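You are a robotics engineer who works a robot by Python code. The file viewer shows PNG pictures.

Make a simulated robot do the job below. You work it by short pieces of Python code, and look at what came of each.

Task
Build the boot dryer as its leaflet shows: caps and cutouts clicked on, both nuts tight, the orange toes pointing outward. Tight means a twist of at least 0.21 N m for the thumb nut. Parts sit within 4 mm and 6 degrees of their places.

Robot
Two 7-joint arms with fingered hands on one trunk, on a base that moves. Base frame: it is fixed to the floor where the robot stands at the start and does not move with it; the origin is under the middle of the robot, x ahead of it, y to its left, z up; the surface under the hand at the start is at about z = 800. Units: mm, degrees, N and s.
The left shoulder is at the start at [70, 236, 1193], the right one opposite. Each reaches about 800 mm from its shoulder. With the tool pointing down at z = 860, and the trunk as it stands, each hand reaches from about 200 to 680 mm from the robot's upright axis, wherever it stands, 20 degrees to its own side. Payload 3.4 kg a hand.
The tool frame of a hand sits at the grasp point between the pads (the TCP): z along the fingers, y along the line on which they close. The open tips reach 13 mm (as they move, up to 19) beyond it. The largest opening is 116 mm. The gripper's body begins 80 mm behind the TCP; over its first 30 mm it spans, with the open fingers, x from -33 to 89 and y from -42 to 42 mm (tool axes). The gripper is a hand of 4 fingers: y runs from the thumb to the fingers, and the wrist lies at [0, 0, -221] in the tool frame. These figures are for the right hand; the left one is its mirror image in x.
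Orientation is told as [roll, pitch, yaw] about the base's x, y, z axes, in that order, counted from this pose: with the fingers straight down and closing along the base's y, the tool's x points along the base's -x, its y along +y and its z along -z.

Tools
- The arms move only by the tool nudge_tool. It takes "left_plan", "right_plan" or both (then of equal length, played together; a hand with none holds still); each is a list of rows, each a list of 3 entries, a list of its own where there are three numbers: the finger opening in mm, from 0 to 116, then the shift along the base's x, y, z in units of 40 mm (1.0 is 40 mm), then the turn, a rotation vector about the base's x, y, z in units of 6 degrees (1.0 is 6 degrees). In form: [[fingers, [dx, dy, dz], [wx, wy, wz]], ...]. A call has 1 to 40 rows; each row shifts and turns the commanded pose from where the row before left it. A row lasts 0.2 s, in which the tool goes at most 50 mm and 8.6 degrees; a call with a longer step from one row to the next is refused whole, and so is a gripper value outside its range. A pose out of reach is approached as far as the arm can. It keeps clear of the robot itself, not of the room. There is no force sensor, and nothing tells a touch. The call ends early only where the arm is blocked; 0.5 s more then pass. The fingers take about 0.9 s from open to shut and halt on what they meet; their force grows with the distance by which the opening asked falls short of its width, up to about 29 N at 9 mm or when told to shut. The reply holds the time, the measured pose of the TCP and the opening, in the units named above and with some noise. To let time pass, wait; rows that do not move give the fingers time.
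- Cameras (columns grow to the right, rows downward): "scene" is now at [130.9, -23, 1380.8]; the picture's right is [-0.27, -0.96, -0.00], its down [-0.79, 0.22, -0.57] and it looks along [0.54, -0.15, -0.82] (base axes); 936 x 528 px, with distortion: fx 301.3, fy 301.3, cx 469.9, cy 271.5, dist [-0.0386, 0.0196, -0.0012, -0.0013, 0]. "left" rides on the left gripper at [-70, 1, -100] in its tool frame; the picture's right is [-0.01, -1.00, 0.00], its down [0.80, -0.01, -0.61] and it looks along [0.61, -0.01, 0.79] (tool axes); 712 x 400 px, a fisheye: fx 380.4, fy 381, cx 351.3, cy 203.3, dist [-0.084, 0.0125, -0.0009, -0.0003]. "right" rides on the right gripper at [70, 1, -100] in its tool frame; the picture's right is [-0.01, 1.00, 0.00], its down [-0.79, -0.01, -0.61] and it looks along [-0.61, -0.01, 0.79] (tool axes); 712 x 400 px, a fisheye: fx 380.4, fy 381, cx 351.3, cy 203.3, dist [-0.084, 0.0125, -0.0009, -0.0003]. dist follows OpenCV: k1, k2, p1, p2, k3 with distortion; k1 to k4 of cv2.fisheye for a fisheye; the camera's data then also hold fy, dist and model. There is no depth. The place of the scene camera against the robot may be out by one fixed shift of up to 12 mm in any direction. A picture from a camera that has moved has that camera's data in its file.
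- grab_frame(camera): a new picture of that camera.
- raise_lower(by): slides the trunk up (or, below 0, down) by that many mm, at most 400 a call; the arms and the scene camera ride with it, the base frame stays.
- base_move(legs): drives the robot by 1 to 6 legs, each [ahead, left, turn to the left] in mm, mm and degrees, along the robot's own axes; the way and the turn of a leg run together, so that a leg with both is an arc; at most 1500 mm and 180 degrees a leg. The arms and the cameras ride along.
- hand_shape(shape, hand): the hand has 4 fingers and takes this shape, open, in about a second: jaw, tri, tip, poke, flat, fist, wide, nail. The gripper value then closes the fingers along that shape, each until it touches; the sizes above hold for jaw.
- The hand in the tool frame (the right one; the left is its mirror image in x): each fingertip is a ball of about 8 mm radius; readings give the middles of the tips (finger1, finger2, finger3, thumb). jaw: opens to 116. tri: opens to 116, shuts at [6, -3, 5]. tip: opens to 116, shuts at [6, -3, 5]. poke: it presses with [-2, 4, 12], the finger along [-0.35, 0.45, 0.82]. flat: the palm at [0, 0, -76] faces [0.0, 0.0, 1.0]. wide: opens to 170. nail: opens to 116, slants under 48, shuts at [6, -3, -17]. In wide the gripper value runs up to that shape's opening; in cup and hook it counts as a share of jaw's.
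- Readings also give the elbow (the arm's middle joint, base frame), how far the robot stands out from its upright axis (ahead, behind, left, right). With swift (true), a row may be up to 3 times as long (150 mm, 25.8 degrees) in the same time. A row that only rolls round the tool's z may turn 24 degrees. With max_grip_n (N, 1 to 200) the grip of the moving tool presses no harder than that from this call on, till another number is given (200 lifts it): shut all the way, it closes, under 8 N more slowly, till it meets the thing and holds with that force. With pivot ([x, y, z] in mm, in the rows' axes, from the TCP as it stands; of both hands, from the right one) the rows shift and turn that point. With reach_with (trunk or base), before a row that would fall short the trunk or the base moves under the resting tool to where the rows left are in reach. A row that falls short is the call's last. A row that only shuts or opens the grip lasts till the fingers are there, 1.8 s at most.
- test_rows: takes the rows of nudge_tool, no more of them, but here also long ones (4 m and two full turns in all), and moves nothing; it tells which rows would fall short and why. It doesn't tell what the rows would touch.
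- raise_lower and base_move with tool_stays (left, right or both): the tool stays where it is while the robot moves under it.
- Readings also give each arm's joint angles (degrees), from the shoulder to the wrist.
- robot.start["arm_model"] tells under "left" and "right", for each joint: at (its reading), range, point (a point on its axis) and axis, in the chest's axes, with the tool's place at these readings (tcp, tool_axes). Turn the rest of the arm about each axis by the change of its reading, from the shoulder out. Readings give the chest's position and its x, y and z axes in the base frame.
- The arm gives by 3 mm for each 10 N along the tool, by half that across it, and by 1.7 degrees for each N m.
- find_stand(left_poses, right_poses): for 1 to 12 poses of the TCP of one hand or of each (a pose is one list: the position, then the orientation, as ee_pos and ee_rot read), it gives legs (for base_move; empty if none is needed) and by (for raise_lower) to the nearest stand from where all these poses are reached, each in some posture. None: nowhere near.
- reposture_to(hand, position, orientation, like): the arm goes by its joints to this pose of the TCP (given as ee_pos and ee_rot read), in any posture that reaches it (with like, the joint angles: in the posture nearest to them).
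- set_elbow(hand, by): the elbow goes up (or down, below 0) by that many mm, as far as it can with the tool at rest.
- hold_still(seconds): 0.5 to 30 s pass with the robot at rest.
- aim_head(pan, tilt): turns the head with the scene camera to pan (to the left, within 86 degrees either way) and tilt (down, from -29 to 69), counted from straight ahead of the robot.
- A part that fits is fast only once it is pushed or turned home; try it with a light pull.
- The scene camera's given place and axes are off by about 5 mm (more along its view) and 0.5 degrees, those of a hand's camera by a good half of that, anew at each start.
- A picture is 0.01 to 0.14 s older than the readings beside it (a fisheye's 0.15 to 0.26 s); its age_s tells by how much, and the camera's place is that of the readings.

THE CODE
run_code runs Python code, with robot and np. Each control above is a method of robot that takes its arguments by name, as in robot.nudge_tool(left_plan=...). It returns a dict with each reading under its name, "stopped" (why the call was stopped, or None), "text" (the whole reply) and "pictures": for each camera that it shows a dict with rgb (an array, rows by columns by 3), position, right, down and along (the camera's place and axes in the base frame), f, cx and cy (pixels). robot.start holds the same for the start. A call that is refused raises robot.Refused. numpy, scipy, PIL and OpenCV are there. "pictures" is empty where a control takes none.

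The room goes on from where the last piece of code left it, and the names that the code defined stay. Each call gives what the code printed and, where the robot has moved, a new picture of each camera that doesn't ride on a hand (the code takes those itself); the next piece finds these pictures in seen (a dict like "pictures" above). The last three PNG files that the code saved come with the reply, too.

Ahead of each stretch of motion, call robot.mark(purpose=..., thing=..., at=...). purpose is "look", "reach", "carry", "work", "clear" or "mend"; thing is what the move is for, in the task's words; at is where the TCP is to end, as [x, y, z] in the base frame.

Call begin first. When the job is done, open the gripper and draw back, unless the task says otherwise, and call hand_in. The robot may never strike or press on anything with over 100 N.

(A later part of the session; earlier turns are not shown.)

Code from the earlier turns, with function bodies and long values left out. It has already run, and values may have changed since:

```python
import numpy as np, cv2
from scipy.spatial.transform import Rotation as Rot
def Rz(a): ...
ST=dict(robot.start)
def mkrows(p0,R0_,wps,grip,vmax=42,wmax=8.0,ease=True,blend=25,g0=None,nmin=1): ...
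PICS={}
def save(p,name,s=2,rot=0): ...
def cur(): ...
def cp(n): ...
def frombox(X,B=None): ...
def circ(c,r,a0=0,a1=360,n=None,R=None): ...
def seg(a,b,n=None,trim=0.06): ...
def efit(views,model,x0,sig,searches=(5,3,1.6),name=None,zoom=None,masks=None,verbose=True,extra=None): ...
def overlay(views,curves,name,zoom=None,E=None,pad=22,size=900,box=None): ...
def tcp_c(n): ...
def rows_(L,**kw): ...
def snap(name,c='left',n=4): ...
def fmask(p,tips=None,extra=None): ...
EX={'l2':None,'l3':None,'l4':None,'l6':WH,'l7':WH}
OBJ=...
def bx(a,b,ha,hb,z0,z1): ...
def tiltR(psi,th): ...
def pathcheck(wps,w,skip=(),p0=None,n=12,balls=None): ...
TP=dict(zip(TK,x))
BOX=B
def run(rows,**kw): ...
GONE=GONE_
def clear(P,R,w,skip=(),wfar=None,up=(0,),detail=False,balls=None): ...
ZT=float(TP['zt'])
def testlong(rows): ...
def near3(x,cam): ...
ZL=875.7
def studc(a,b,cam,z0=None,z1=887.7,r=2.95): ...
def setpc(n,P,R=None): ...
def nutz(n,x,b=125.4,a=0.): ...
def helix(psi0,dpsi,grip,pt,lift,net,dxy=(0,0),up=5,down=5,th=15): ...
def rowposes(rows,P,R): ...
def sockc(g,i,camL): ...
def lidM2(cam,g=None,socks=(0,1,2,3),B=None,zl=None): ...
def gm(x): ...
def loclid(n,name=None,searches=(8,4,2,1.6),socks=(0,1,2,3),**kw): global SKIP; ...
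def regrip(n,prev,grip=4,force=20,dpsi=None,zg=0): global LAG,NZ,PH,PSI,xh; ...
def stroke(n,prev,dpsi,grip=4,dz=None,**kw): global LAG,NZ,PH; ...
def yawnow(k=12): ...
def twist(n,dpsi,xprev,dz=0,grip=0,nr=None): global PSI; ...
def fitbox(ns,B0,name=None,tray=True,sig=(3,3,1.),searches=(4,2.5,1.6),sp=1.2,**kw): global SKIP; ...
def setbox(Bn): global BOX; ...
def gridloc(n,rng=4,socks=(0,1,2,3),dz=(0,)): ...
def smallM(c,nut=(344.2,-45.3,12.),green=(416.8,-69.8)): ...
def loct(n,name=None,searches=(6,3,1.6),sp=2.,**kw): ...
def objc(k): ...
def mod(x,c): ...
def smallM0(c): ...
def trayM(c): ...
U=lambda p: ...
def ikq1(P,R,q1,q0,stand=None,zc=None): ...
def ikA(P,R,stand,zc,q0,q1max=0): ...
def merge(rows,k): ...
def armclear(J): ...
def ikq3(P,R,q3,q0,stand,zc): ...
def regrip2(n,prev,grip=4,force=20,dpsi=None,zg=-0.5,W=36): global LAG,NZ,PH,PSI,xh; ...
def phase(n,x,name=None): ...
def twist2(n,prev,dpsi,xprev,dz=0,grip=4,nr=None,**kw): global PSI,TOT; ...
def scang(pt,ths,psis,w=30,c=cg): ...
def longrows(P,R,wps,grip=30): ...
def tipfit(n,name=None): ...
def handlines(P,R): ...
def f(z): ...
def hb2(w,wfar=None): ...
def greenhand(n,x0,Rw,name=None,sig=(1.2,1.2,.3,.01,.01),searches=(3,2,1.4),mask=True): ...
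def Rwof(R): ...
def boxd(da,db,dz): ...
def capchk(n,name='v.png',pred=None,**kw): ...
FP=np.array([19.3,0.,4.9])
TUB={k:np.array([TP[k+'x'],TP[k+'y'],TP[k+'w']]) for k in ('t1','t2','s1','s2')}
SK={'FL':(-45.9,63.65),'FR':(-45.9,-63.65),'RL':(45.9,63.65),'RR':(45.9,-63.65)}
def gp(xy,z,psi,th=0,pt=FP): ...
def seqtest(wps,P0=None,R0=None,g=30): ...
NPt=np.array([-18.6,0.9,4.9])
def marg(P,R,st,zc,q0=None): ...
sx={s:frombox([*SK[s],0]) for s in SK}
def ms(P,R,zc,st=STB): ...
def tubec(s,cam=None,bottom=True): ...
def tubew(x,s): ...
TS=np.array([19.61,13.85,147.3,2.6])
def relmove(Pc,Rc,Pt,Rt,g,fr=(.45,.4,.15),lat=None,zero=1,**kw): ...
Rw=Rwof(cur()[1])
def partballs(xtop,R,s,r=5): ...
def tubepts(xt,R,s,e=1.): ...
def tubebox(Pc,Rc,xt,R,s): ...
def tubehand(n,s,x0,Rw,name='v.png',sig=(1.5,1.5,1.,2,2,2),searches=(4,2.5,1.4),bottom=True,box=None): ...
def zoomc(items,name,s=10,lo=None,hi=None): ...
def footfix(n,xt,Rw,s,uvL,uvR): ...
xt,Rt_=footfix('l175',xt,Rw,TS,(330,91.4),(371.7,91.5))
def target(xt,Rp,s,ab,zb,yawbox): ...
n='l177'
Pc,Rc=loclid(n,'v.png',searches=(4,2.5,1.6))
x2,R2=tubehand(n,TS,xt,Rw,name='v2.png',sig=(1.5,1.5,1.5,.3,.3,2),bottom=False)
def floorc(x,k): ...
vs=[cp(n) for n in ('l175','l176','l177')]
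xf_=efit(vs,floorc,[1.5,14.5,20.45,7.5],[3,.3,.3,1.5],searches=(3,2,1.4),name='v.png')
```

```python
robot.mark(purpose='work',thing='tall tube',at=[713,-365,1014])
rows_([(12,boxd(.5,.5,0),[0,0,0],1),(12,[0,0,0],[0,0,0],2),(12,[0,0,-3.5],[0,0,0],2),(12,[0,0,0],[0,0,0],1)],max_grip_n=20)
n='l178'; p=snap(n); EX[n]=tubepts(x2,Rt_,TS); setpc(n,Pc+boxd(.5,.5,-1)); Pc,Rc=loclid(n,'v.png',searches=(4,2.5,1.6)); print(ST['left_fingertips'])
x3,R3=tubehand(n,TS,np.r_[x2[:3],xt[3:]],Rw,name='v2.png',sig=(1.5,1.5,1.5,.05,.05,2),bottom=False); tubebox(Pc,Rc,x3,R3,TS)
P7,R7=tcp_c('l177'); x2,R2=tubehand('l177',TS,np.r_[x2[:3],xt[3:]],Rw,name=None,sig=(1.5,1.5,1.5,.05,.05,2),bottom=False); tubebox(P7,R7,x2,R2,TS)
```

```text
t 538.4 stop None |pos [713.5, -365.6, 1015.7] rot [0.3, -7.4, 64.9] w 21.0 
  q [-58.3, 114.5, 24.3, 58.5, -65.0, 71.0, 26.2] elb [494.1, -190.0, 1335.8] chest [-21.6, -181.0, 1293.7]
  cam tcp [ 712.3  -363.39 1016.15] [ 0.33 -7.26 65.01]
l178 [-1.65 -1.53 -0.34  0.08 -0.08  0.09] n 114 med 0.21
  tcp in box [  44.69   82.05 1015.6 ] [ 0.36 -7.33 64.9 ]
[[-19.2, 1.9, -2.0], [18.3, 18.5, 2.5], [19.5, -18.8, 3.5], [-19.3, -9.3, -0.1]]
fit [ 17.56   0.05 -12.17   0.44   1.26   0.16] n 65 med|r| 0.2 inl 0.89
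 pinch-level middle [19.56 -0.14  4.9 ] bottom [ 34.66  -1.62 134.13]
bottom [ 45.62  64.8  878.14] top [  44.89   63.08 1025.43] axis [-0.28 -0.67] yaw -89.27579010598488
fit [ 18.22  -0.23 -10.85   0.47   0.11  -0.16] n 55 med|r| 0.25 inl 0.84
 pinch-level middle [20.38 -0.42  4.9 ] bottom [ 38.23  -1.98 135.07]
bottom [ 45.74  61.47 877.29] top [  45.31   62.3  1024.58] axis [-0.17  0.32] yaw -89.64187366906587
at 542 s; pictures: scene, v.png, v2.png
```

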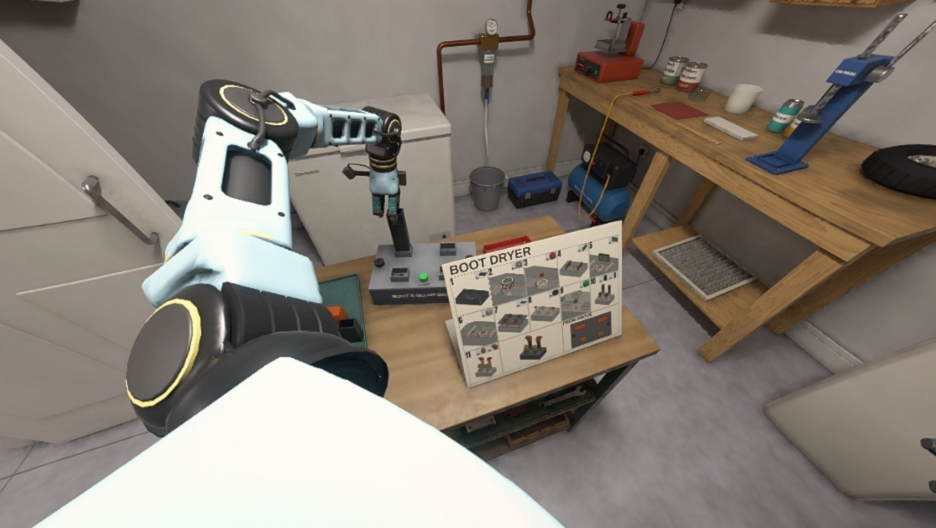

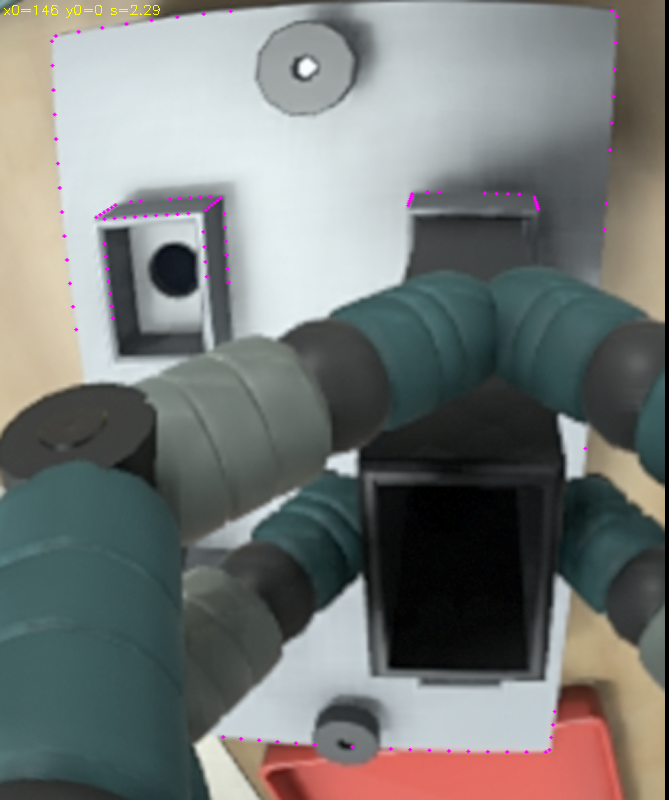

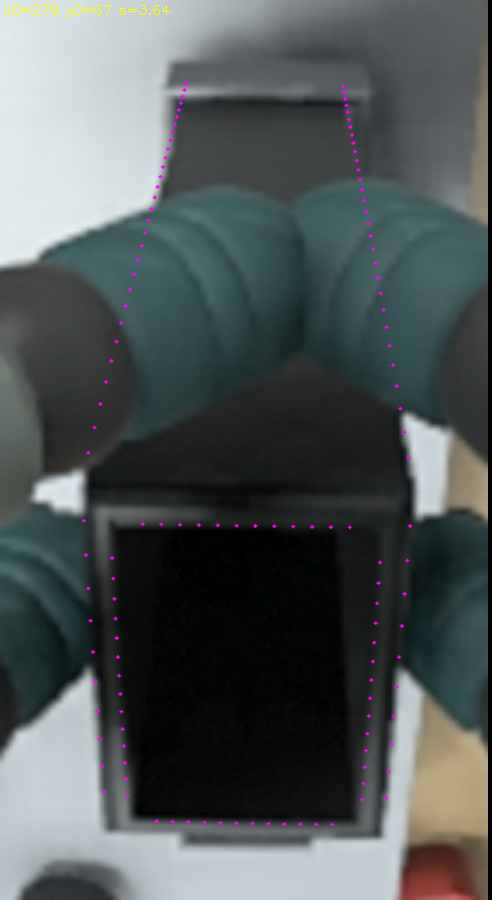

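```python
robot.mark(purpose='clear',thing='tall tube',at=[713,-365,1055])
rows_([(12,[0,0,5.],[0,0,0],1)])
rows_([(38,[0,0,0],[0,0,0],2)],max_grip_n=200); print(ST['left_fingertips'])
n='l179'; p=snap(n); EX[n]=tubepts(x2,Rt_,TS); setpc(n,Pc+[0,0,-.5]); Pc,Rc=loclid(n,None,searches=(4,2.5,1.6))
Rw9=Rc.T@Rz(BOX[3]-90); x4,R4=tubehand(n,TS,np.r_[x3[:3],0,0,0],Rw9,name='v2.png',sig=(1.5,1.5,1.5,.3,.3,2),bottom=False); tubebox(Pc,Rc,x4,R4,TS)
OBJ['TRL']=[bx(45.9,63.65,13.9,19.7,875,1026)]
g2=gp(TUB['t2'],ZT+147.3-12.5,128.4,5)
P0,R0=cur()
wps=[(P0+[0,0,42],R0),(np.array([590,-200,1040.]),tiltR(108,1)),(g2[0]+[0,0,36],g2[1]),g2,(g2[0]+[0,0,75],g2[1]),gp([560,-220],1050,112,5),gp(frombox([-25,30,0]),1056,85,5),gp(sx['RR'],897.2+12+135,64.35,5),gp(sx['RR'],ZL+135,64.35,5)]
print([w[0].round() for w in wps]); print(seqtest(wps))
print(pathcheck(wps[:3],38,balls=hb2(38),skip=()))
```

```text
t 543.0 stop None |pos [713.8, -365.8, 1017.4] rot [0.5, -7.4, 64.9] w 21.0 
  q [-57.6, 114.4, 24.0, 58.9, -65.3, 71.4, 26.3] elb [498.4, -188.3, 1339.0] chest [-19.0, -181.5, 1295.8]
  cam tcp [ 712.92 -363.05 1016.09] [ 0.5  -7.53 64.85]
t 545.5 stop None |pos [714.3, -363.6, 1015.5] rot [0.7, -7.6, 64.8] w 38.5 
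  q [-57.7, 114.4, 23.9, 59.0, -65.4, 71.3, 26.5] elb [498.4, -188.3, 1339.0] chest [-18.6, -181.6, 1295.9]
  cam tcp [ 713.59 -363.98 1016.44] [ 0.52 -7.57 64.92]
[[-19.1, 27.0, 3.6], [18.0, 28.1, 4.5], [18.8, -28.2, 5.3], [-18.8, -26.7, 4.1]]
l179 [-2.42 -3.15  0.33  0.11 -0.1   0.08] n 137 med 0.21
  tcp in box [  45.28   83.18 1014.51] [ 0.56 -7.67 64.8 ]
fit [ 18.36  -0.02 -13.34  -0.01   0.55   0.42] n 106 med|r| 0.22 inl 0.89
 pinch-level middle [20.64 -0.2   4.9 ] bottom [ 36.62  -1.45 132.82]
bottom [ 45.57  64.63 877.98] top [  45.59   63.21 1025.27] axis [ 0.01 -0.55] yaw -89.58360886359506
[array([ 714., -364., 1058.]), array([ 590., -200., 1040.]), array([519., -82., 981.]), array([519., -82., 945.]), array([ 519.,  -82., 1020.]), array([ 553., -202., 1053.]), array([ 628., -358., 1059.]), array([ 658., -475., 1047.]), array([ 658., -475., 1014.])]
every row is in reach

([('TRL', 2.9), ('sRL', 108.0), ('sFL', 118.0)], array([ 714., -364., 1020.]))
at 546 s; pictures: scene, v2.png
```

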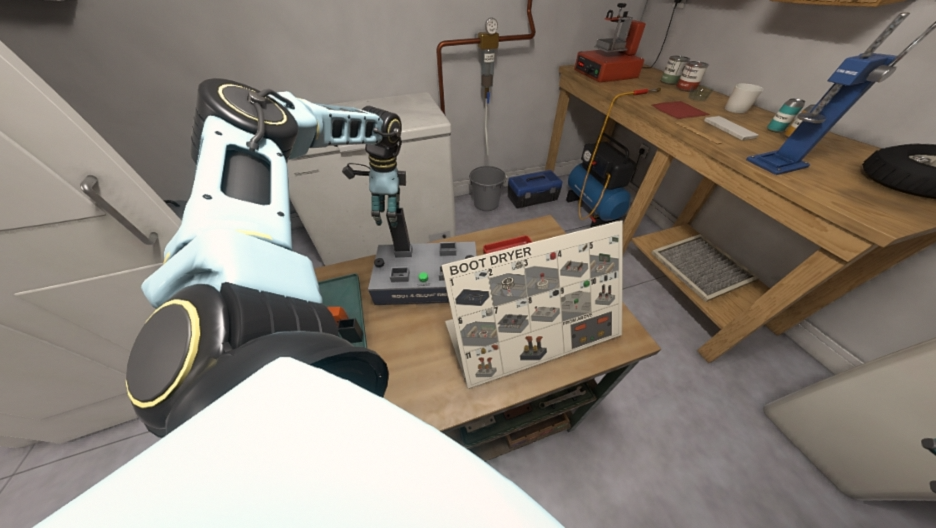

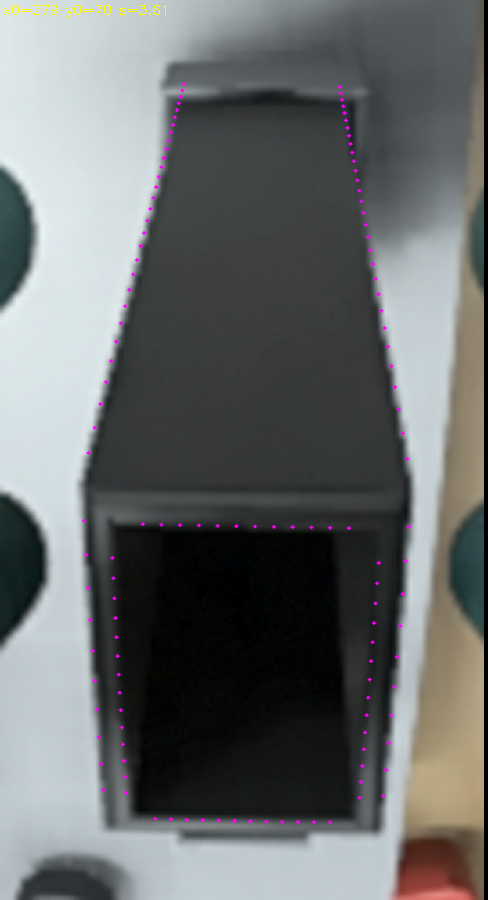

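```python
robot.mark(purpose='reach',thing='tall tube',at=[float(v) for v in g2[0].round()])
def rowpath(P,R,rows):
    out=[]
    for g,d,w in rows:
        P=P+np.array(d)*40; R=Rot.from_rotvec(np.array(w)*6,degrees=True).as_matrix()@R; out.append((P,R))
    return out
def rowcheck(P,R,rows,balls,skip=(),first=0):
    pp=[(P,R)]+rowpath(P,R,rows); o=[]
    for a,b in zip(pp[first:-1],pp[first+1:]): c=pathcheck([b],30,p0=a,balls=balls,skip=skip,n=5); o.append(c[0][0])
    return o
wps=[(P0+[0,0,48],R0),(np.array([590,-200,1040.]),tiltR(104,1)),(g2[0]+[0,0,36],g2[1])]
rows=[[38,[0,0,14/40],[0,0,0]]]+mkrows(P0+[0,0,14],R0,wps,38,vmax=42,blend=16)+[[38,[0,0,0],[0,0,0]]]
print(rowcheck(Pc,Rc,rows,hb2(38))); t=testlong(rows); print(len(rows),t)
```

```text
[('TRL', 4.6), ('TRL', 4.6), ('TRL', 11.0), ('TRL', 17.2), ('TRL', 29.8), ('TRL', 64.7), ('TRL', 103.5), ('t2', 82.0), ('t2', 52.0), ('t2', 31.9), ('t2', 19.0), ('t2', 14.7), ('t2', 14.7)]
13 every row is in reach
left fingertips at the last pose, as now bent (base frame): [[486.0, -85.0, 974.0], [509.0, -115.0, 976.0], [553.0, -80.0, 976.0], [529.0, -51.0, 974.0]]
at 546 s; pictures: scene
```

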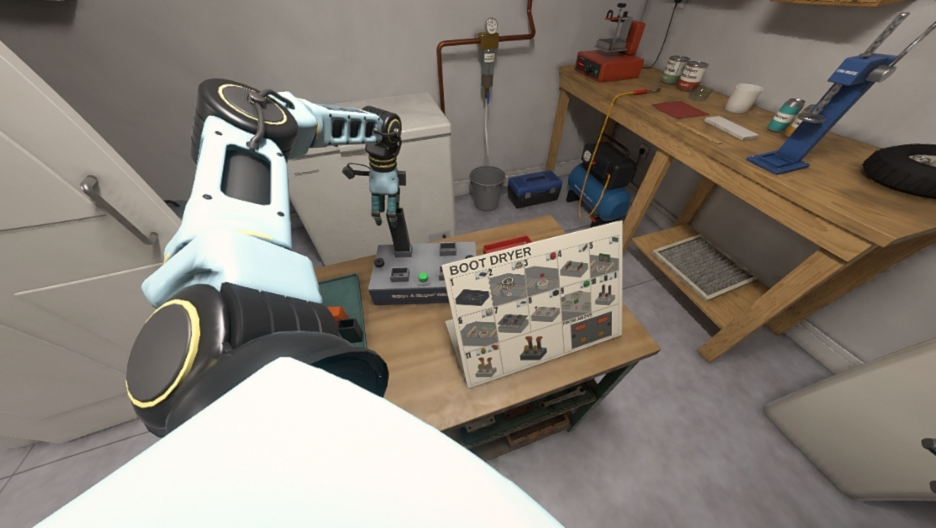

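```python
run(rows); n='l180'; p=snap(n); save(p,'v3.png')
TP['th']=148.0
Pc,Rc=loct(n,'v2.png'); q=cp(n); m=fmask(PICS[n])
x=efit(q,lambda x,k:tubew(x[:3],x[3:]),[*TUB['t2'][:2],TUB['t2'][2]-180,19.6,13.8,148,2.6],[1.5,1.5,1.5,.15,.15,1.5,.3],searches=(3,2,1.4),name='v.png',masks=[m])
```

```text
t 548.7 stop None |pos [518.4, -80.9, 980.5] rot [0.2, 5.2, 128.3] w 38.5 
  q [-52.8, 12.6, 74.6, 126.5, -120.9, 101.7, 67.8] elb [234.9, 54.5, 1131.9] chest [-19.7, -180.0, 1293.9]
  rows 13 cam tcp [518.47 -80.97 981.38] [  0.25   5.23 128.37]
l180 [-0.73 -2.12  0.72  0.05  0.02  0.21] n 326 med 0.37
  tcp [517.22 -80.49 979.35] [  0.09   5.17 128.22] reported [518.47 -80.97 981.38]
fit [530.84 -97.13 -51.3   19.41  13.81 147.78   2.7 ] n 130 med|r| 0.15 inl 0.94
at 549 s; pictures: scene, v3.png, v2.png, v.png
```

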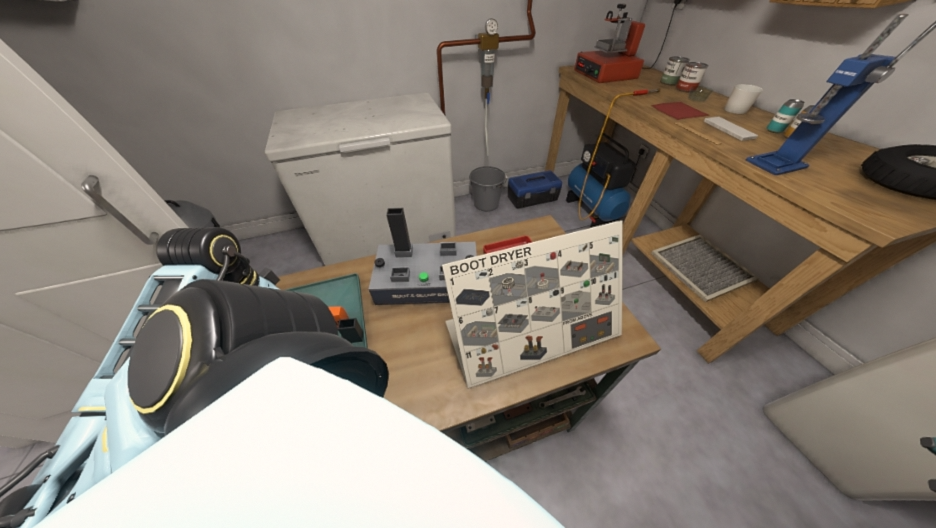

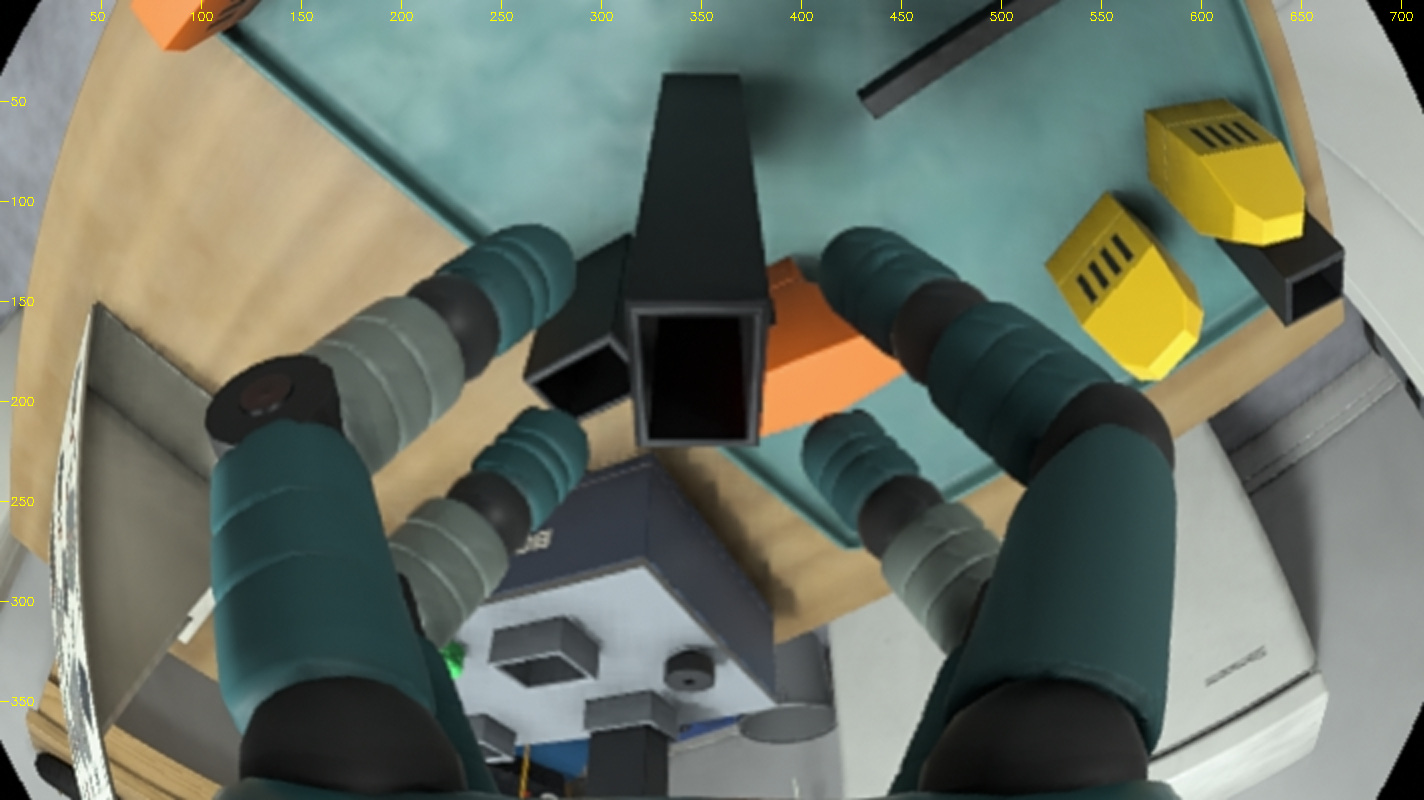

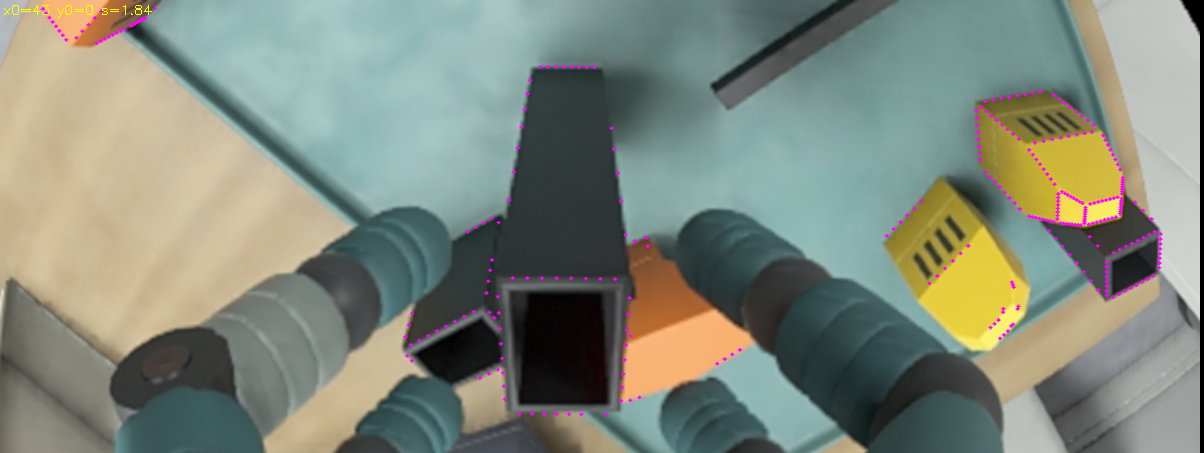

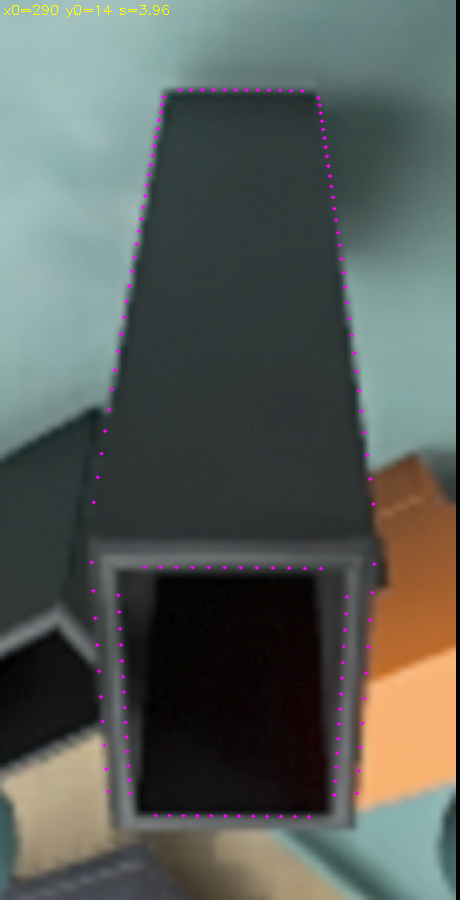

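```python
TS=np.array([19.5,13.82,148.,2.65]); TUB['t2']=x[:3].copy()
g2=gp(TUB['t2'],ZT+147.8-12.5,TUB['t2'][2]+180,5,FP+[0,.3,0])
relmove(Pc,Rc,g2[0],g2[1],38)
p=snap('l181'); Rw=Rwof(cur()[1]); xt,Rt_=tubehand('l181',TS,np.r_[FP+Rw[:,2]*12.5,0,0,0],Rw); print(ST['left_fingertips'])
```

```text
d [  1.57  -1.11 -33.96] w [0.19 0.04 0.49]
t 550.6 stop None |pos [520.3, -83.0, 945.3] rot [0.2, 5.1, 128.8] w 38.5 
  q [-51.8, 11.4, 69.3, 123.4, -125.1, 96.8, 66.8] elb [232.8, 52.6, 1123.4] chest [-19.7, -180.0, 1293.9]
  cam tcp [519.52 -81.68 946.18] [  0.21   5.08 128.7 ]
fit [20.3  -0.39 -7.59 -0.1   0.21  0.16] n 128 med|r| 0.2 inl 0.8
 pinch-level middle [19.14 -0.42  4.9 ] bottom [  6.65  -0.68 139.78]
[[-19.1, 27.0, 3.6], [19.1, 27.2, 4.6], [19.3, -27.0, 5.4], [-18.8, -26.7, 4.1]]
at 551 s; pictures: scene, v.png
```

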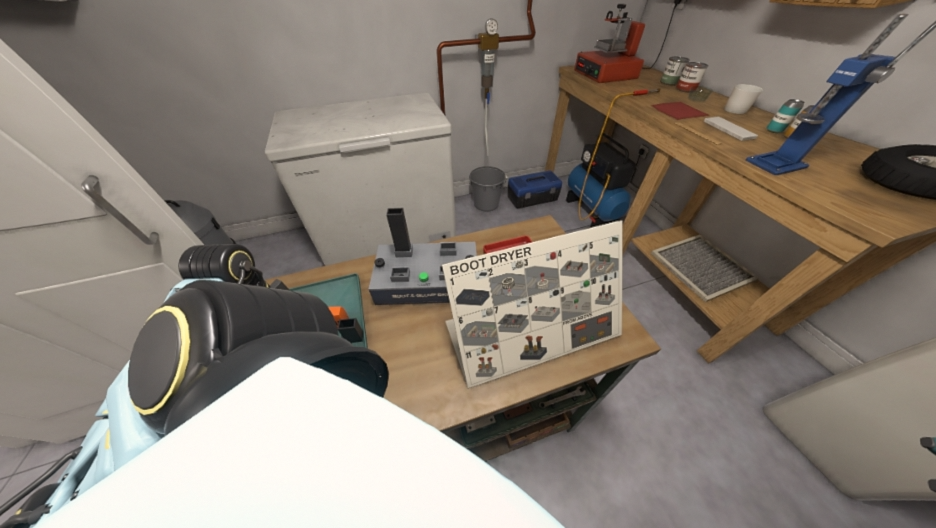

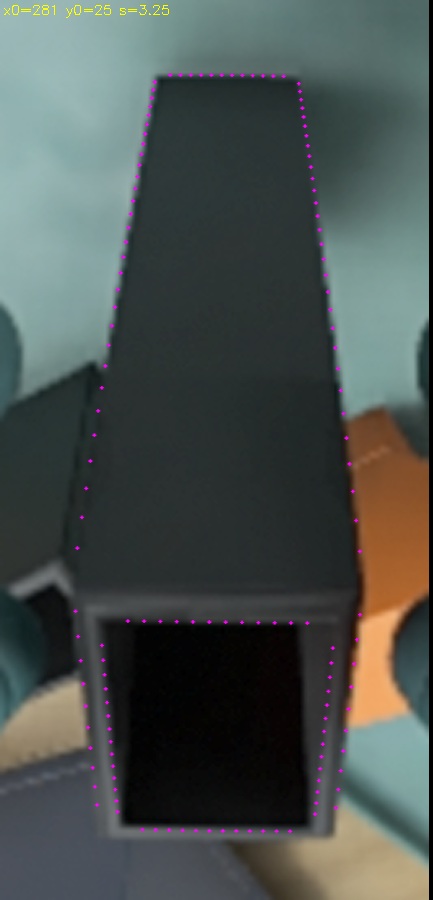

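```python
R=cur()[1]; d=R@np.array([0,-.9,0]); d[2]=0
rows_([(32,d,[0,0,0],1),(19,[0,0,0],[0,0,0],1),(19,[0,0,0],[0,0,0],3)],max_grip_n=9)
p=snap('l182'); xt,Rt_=tubehand('l182',TS,xt+[0,.9,-1,0,0,0],Rw); print(ST['left_fingertips'])
GONE.add('t2'); OBJ.pop('t2',None)
TB=np.vstack([hb2(24),partballs(xt[:3],Rt_,TS)])
P0,R0=cur(); P0=g2[0]+d
Pe,Re=target(xt,Rt_,TS,SK['RR'],897.2+11,-90)
wps=[(P0+[0,0,88],R0),gp([562,-225],1053,110,5),gp(frombox([-22,25,0]),1057,86,5),(Pe+boxd(-12,16,8),Re),(Pe,Re)]
rows=[[19,[0,0,5/40],[0,0,0]]]+mkrows(P0+[0,0,5],R0,wps,19,vmax=34,wmax=7.5)+[[19,[0,0,0],[0,0,0]]]
print(rowcheck(P0,R0,rows,TB,skip=('floor',))); t=testlong(rows); print(len(rows),t)
```

```text
t 553.4 stop None |pos [521.1, -82.2, 947.9] rot [0.3, 5.3, 128.8] w 18.4 
  q [-51.8, 11.5, 69.4, 123.3, -125.1, 96.7, 66.7] elb [235.0, 54.2, 1127.5] chest [-20.3, -179.2, 1294.8]
  cam tcp [519.97 -81.59 946.83] [  0.16   5.19 128.66]
fit [20.2  -0.06 -6.5  -0.35  0.41  0.02] n 96 med|r| 0.16 inl 0.94
 pinch-level middle [19.11 -0.04  4.9 ] bottom [  6.02   0.3  140.82]
[[-18.8, 18.0, 4.9], [18.8, 20.1, 6.0], [19.0, -19.2, 6.3], [-19.6, -18.1, 5.3]]
[('s1', 32.8), ('s1', 32.8), ('s1', 32.8), ('s1', 32.0), ('s1', 22.5), ('s1', 21.9), ('s1', 27.0), ('s1', 32.7), ('s1', 39.3), ('sFL', 33.0), ('sFL', 19.9), ('sFL', 19.3), ('sFL', 20.1), ('sFL', 20.8), ('TRL', 24.7), ('sRR', 18.0), ('sRR', 13.6), ('sRR', 9.0), ('sRR', 9.0)]
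19 every row is in reach
left fingertips at the last pose, as now bent (base frame): [[651.0, -453.0, 1041.0], [633.0, -487.0, 1044.0], [669.0, -504.0, 1044.0], [684.0, -469.0, 1041.0]]
at 553 s; pictures: scene, v.png
```

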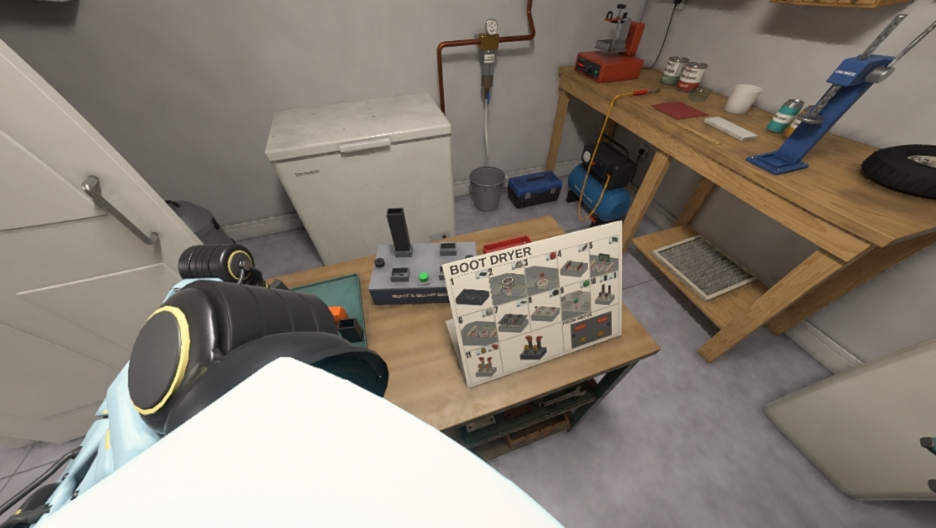

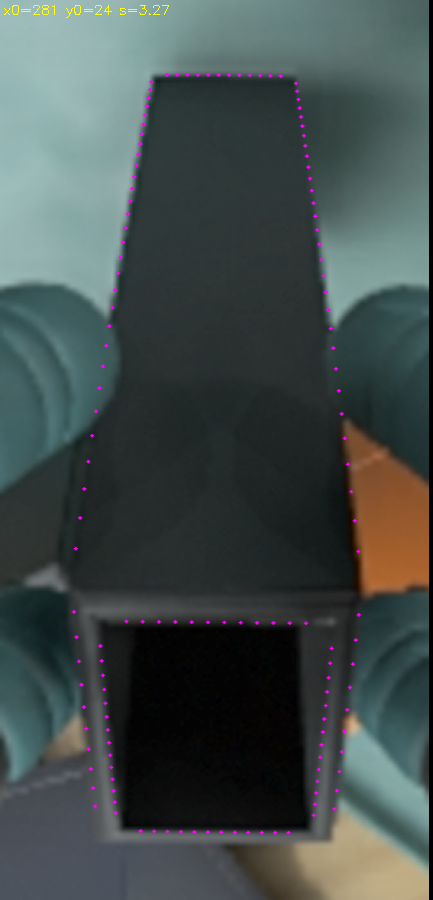

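```python
robot.mark(purpose='carry',thing='tall tube',at=[658,-475,1014])
run(rows); n='l183'; p=snap(n); print(ST['left_fingertips'])
xt0=xt.copy(); xt,Rt_=tubehand(n,TS,xt,Rw,name='v2.png',sig=(1.5,1.5,1.5,3,3,3))
EX[n]=tubepts(xt,Rt_,TS); Pc,Rc=loclid(n,'v.png'); tubebox(Pc,Rc,xt,Rt_,TS)
zoomc([('l182',(315,30,390,80)),(n,(315,30,390,80))],'v3.png',s=11,lo=35,hi=150)
```

```text
t 558.8 stop None |pos [660.0, -478.6, 1047.0] rot [0.1, 5.2, 64.5] w 18.8 
  q [-60.0, 122.4, 29.9, 58.9, -52.8, 68.4, 29.8] elb [488.9, -224.6, 1353.2] chest [-19.9, -181.3, 1294.7]
  rows 19 cam tcp [ 657.88 -477.43 1047.99] [-0.01  5.23 64.43]
[[-18.8, 18.0, 4.9], [19.9, 19.2, 5.4], [17.8, -18.8, 5.7], [-19.6, -18.1, 5.3]]
fit [19.35 -0.26 -8.28 -0.58 -0.44  0.06] n 98 med|r| 0.18 inl 0.91
 pinch-level middle [18.28 -0.17  4.9 ] bottom [  7.36   0.7  139.23]
l183 [-1.38 -3.79 -0.86  0.04 -0.02  0.02] n 121 med 0.2
  tcp in box [  45.4   -42.49 1046.01] [-0.01  5.2  64.41]
bottom [ 44.75 -62.43 908.01] top [  45.67  -61.02 1056.  ] axis [0.36 0.55] yaw -89.86454888462308
at 559 s; pictures: scene, v2.png, v.png, v3.png
```

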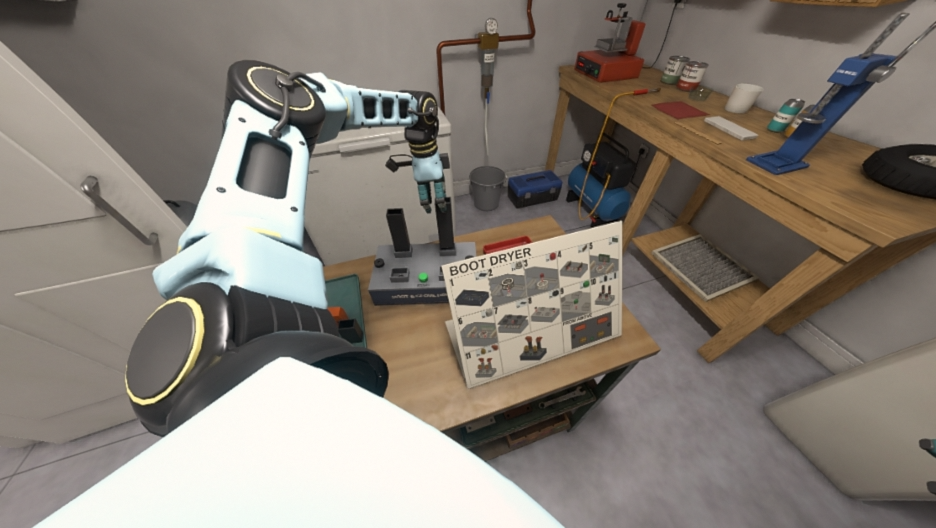

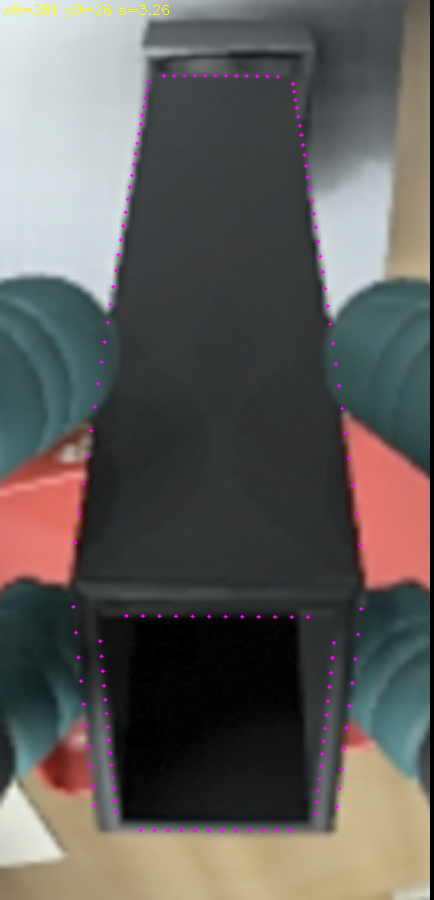

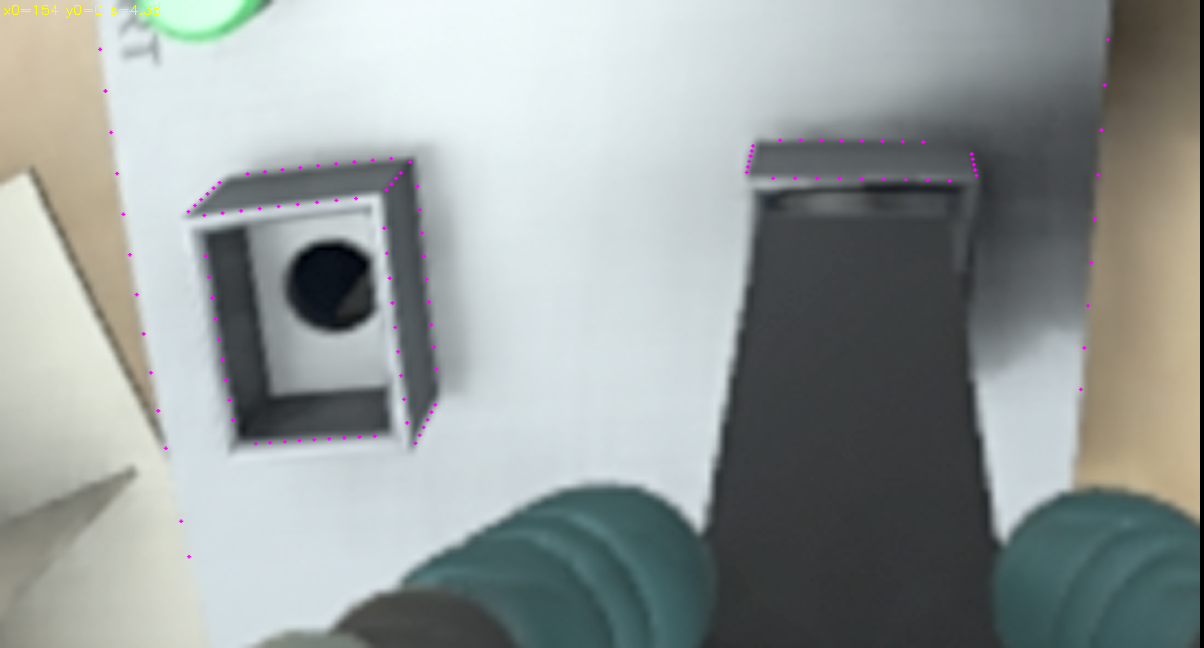

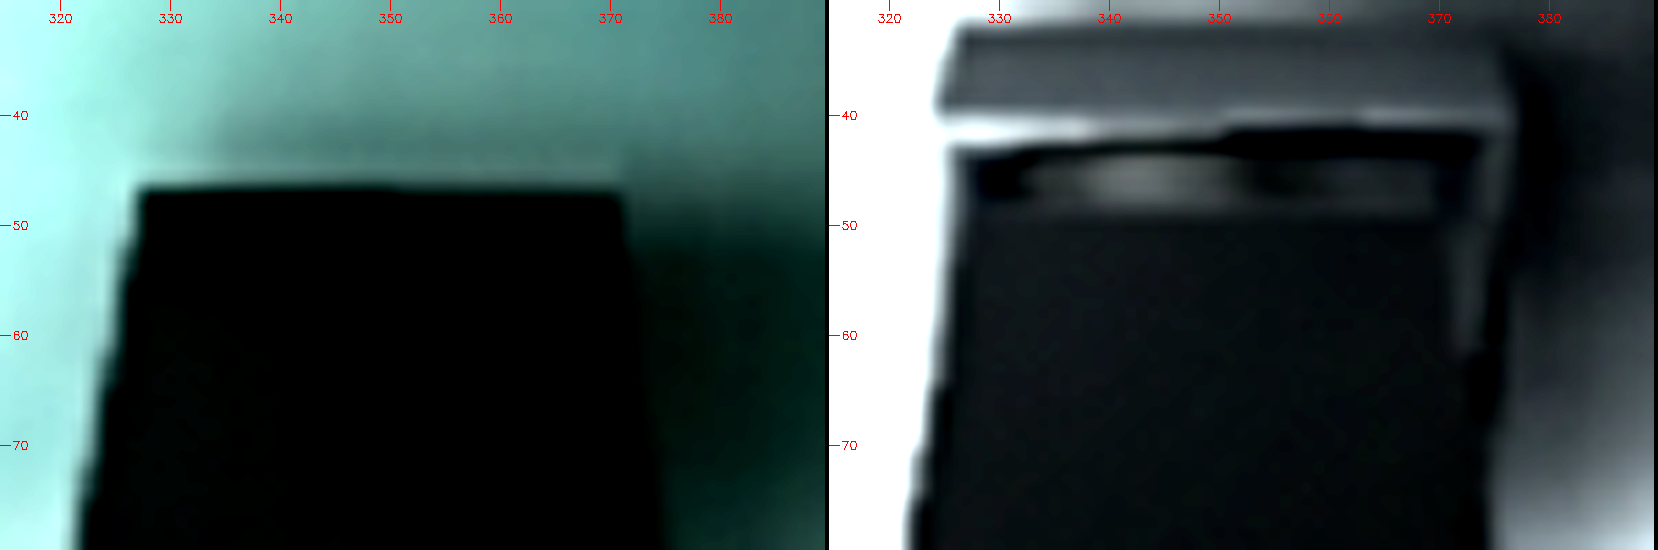

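```python
def insert(Pc,Rc,Pt,Rt,down,g,press=3.,**kw):
    "to the pose over the rim, then straight down"
    d=np.array(Pt)-Pc; w=Rot.from_matrix(Rt@Rc.T).as_rotvec(degrees=True); print('d',d,'w',w); z=[0,0,0]
    rest=down-2-6
    return rows_([(g,d*[.8,.8,.5],w*.8,1),(g,d*[.2,.2,.5],w*.2,1),(g,[0,0,-2],z,1),(g,[0,0,-6],z,2),(g,[0,0,-(rest-1)],z,max(1,int(round(rest/6.5)))),(g,[0,0,-1-press],z,1),(g,z,z,1)],**kw)
Pt,Rt=target(xt,Rt_,TS,SK['RR'],901.5,-90)
insert(Pc,Rc,Pt,Rt,901.5-877.0,19,press=3.)
n='l184'; p=snap(n); EX[n]=tubepts(xt,Rt_,TS); setpc(n,Pt-[0,0,25]); Pc,Rc=loclid(n,'v.png',searches=(4,2.5,1.6)); print(ST['left_fingertips'])
Rw9=Rc.T@Rz(BOX[3]-90); x4,R4=tubehand(n,TS,np.r_[xt[:3],0,0,0],Rw9,name='v2.png',sig=(1.5,1.5,1.5,.3,.3,2),bottom=False); tubebox(Pc,Rc,x4,R4,TS); print('commanded z',Pt[2]-27.5)
```

```text
d [-0.8  -2.43 -6.33] w [ 0.34 -0.56 -0.13]
t 561.5 stop None |pos [657.5, -480.5, 1016.7] rot [-0.6, 4.9, 64.4] w 18.8 
  q [-63.4, 124.8, 26.1, 58.0, -47.9, 62.9, 28.1] elb [485.5, -237.2, 1345.1] chest [-19.7, -181.6, 1295.3]
  cam tcp [ 657.9  -478.21 1016.51] [-0.58  4.87 64.4 ]
l184 [-1.95 -2.21 -1.19  0.03 -0.03  0.02] n 105 med 0.13
  tcp in box [  45.18  -44.13 1015.84] [-0.57  4.84 64.37]
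[[-18.8, 18.0, 4.9], [19.9, 19.2, 5.4], [17.8, -18.8, 5.7], [-19.6, -18.1, 5.3]]
fit [19.24 -0.38 -9.27 -0.   -0.29  0.02] n 78 med|r| 0.19 inl 0.9
 pinch-level middle [18.11 -0.24  4.9 ] bottom [  7.5    1.1  138.25]
bottom [ 45.47 -63.26 878.7 ] top [  45.47  -62.52 1026.7 ] axis [0.   0.29] yaw -89.98309601093332
commanded z 1012.1804401254556
at 561 s; pictures: scene, v.png, v2.png
```

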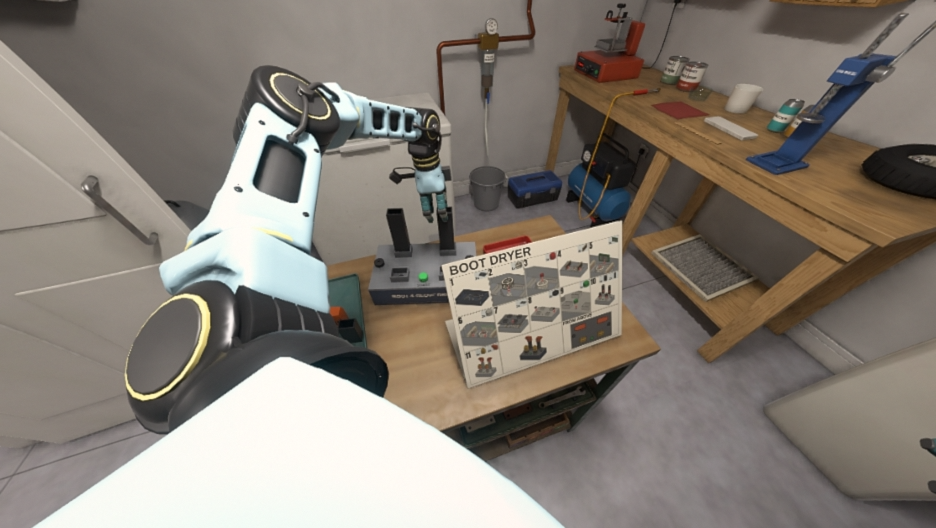

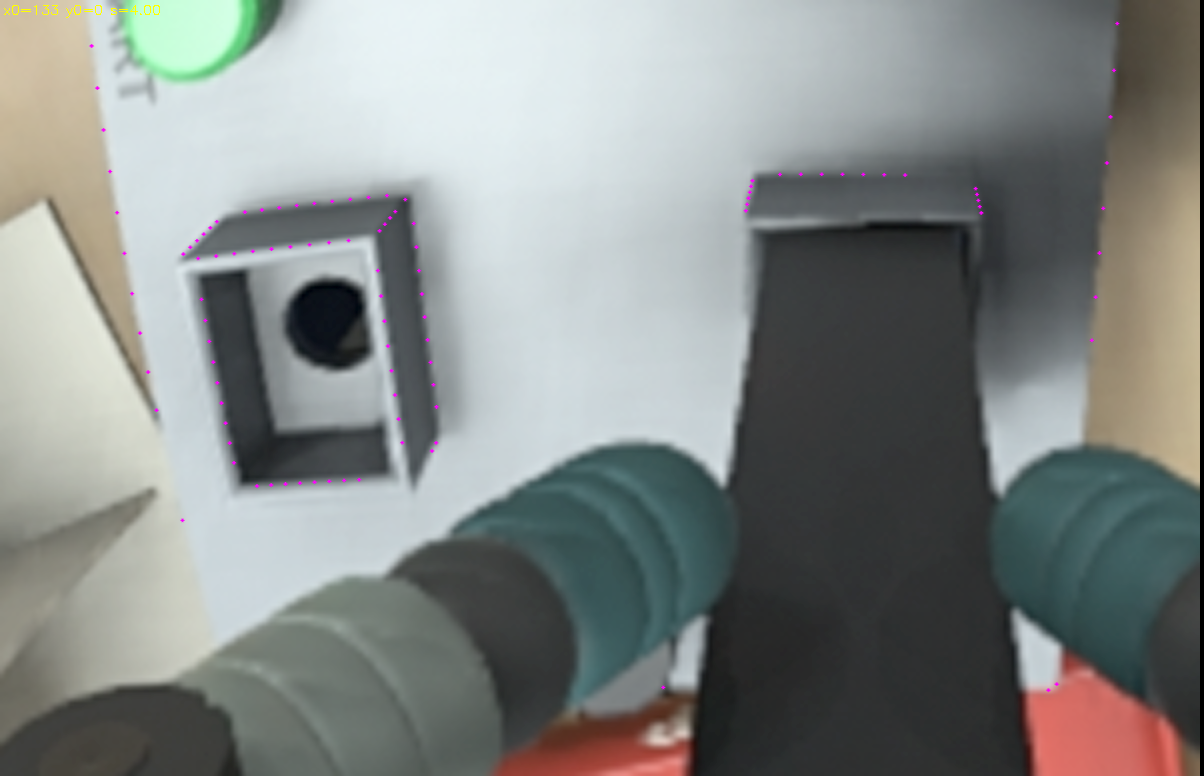

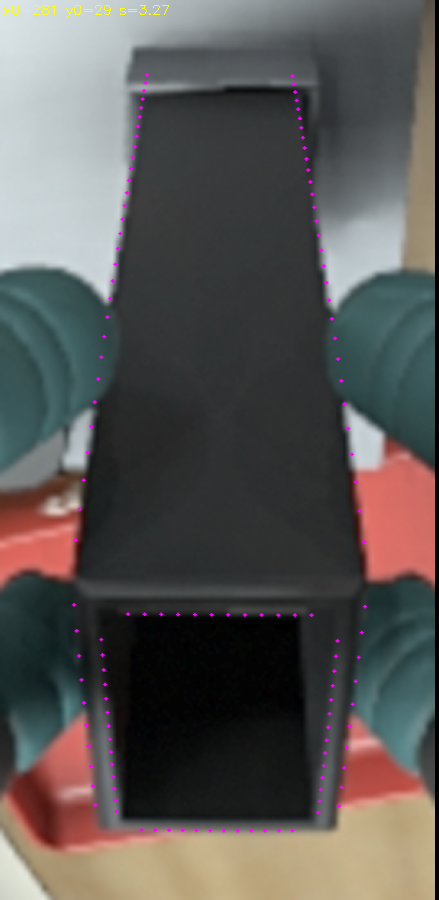

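```python
robot.mark(purpose='clear',thing='tall tube',at=[658,-479,1060])
rows_([(19,[0,0,3.],[0,0,0],1)])
rows_([(38,[0,0,0],[0,0,0],2)],max_grip_n=200); print(ST['left_fingertips'])
TS=np.array([19.85,14.0,150.,2.7]); SS=np.array([19.85,14.0,70.,2.7])
n='l185'; p=snap(n); EX[n]=tubepts(x4,R4,TS); setpc(n,Pc+[0,0,-.5]); Pc,Rc=loclid(n,None,searches=(4,2.5,1.6))
Rw9=Rc.T@Rz(BOX[3]-90); x4,R4=tubehand(n,TS,np.r_[x4[:3]+[1,0,1],0,0,0],Rw9,name='v2.png',sig=(1.5,1.5,1.5,.3,.3,2),bottom=False); tubebox(Pc,Rc,x4,R4,TS)
OBJ['TRR']=[bx(45.9,-63.65,14.3,20.2,875,1026)]; OBJ['TRL']=[bx(45.9,63.65,14.3,20.2,875,1026)]
P0,R0=cur()
g3=gp(TUB['s1'],ZT+68.5-12.5,70.4,-4,NPt); f3=gp(sx['FR'],ZL+57.5,64.35,-4,NPt)
print(clear(*g3,38,skip=('s1',),detail=True,balls=hb2(38)),clear(*f3,38,detail=True,balls=hb2(38)))
wps=[(P0+[0,0,45],R0),(np.array([560,-400,1040.]),tiltR(66,2)),(g3[0]+[0,0,36],g3[1]),g3,(g3[0]+[0,0,100],g3[1]),(f3[0]+[0,0,35],f3[1]),f3,(f3[0]+[0,0,45],f3[1])]
print([w[0].round() for w in wps]); print(seqtest(wps))
for th in (10,15):
    g4=gp(TUB['s2'],ZT+68.5-12.5,159.45,th,NPt); f4=gp(sx['FL'],ZL+57.5,154.35,th,NPt)
    print(clear(*g4,50,skip=('s2',),detail=True,balls=hb2(50)),clear(*f4,50,detail=True,balls=hb2(50)))
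    print(th,seqtest([(P0+[0,0,45],R0),(np.array([560,-400,1040.]),tiltR(66,2)),(f3[0]+[0,0,45],f3[1]),(g4[0]+[0,0,40],g4[1]),g4,(g4[0]+[0,0,100],g4[1]),(f4[0]+[0,0,35],f4[1]),f4]))
```

```text
t 563.3 stop None |pos [657.4, -480.3, 1017.1] rot [-0.4, 4.7, 64.4] w 19.0 
  q [-63.1, 124.8, 25.9, 58.2, -48.1, 63.2, 28.3] elb [483.5, -238.0, 1350.9] chest [-19.2, -182.1, 1295.2]
  cam tcp [ 657.66 -477.95 1017.51] [-0.31  4.73 64.48]
t 565.0 stop None |pos [657.4, -479.8, 1015.8] rot [-0.5, 4.5, 64.4] w 34.5 
  q [-63.1, 124.8, 25.8, 58.3, -48.1, 63.0, 28.4] elb [483.5, -238.0, 1350.9] chest [-18.7, -180.3, 1294.7]
  cam tcp [ 658.53 -478.25 1017.09] [-0.41  4.65 64.36]
[[-19.0, 25.8, 4.7], [18.7, 20.2, 3.9], [18.6, -19.4, 3.0], [-18.3, -26.8, 5.0]]
l185 [-2.48 -3.38 -0.5   0.04 -0.03  0.01] n 91 med 0.14
  tcp in box [  45.24  -43.48 1015.13] [-0.4   4.61 64.34]
fit [19.29 -0.04 -9.27  0.13 -1.78  0.03] n 94 med|r| 0.23 inl 0.89
 pinch-level middle [18.59  0.02  4.9 ] bottom [ 11.89   0.66 140.55]
bottom [ 45.55 -66.63 875.99] top [  45.21  -61.96 1025.92] axis [-0.13  1.78] yaw -89.96754296753655
[('o2', 13.8), ('rim', 37.9), ('floor', 45.3)] [('TRR', 20.9), ('sFR', 29.0), ('box', 34.6)]
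[array([ 659., -478., 1062.]), array([ 560., -400., 1040.]), array([ 539., -194.,  902.]), array([ 539., -194.,  866.]), array([ 539., -194.,  966.]), array([ 559., -471.,  972.]), array([ 559., -471.,  937.]), array([ 559., -471.,  982.])]
every row is in reach

[('y1', 23.7), ('y2', 28.1), ('rim', 40.2)] [('sFL', 28.9), ('TRL', 34.2), ('gcap', 37.8)]
10 every row is in reach

[('y1', 23.7), ('y2', 28.0), ('rim', 40.2)] [('sFL', 28.9), ('TRL', 34.8), ('gcap', 37.8)]
15 every row is in reach
at 565 s; pictures: scene, v2.png
```

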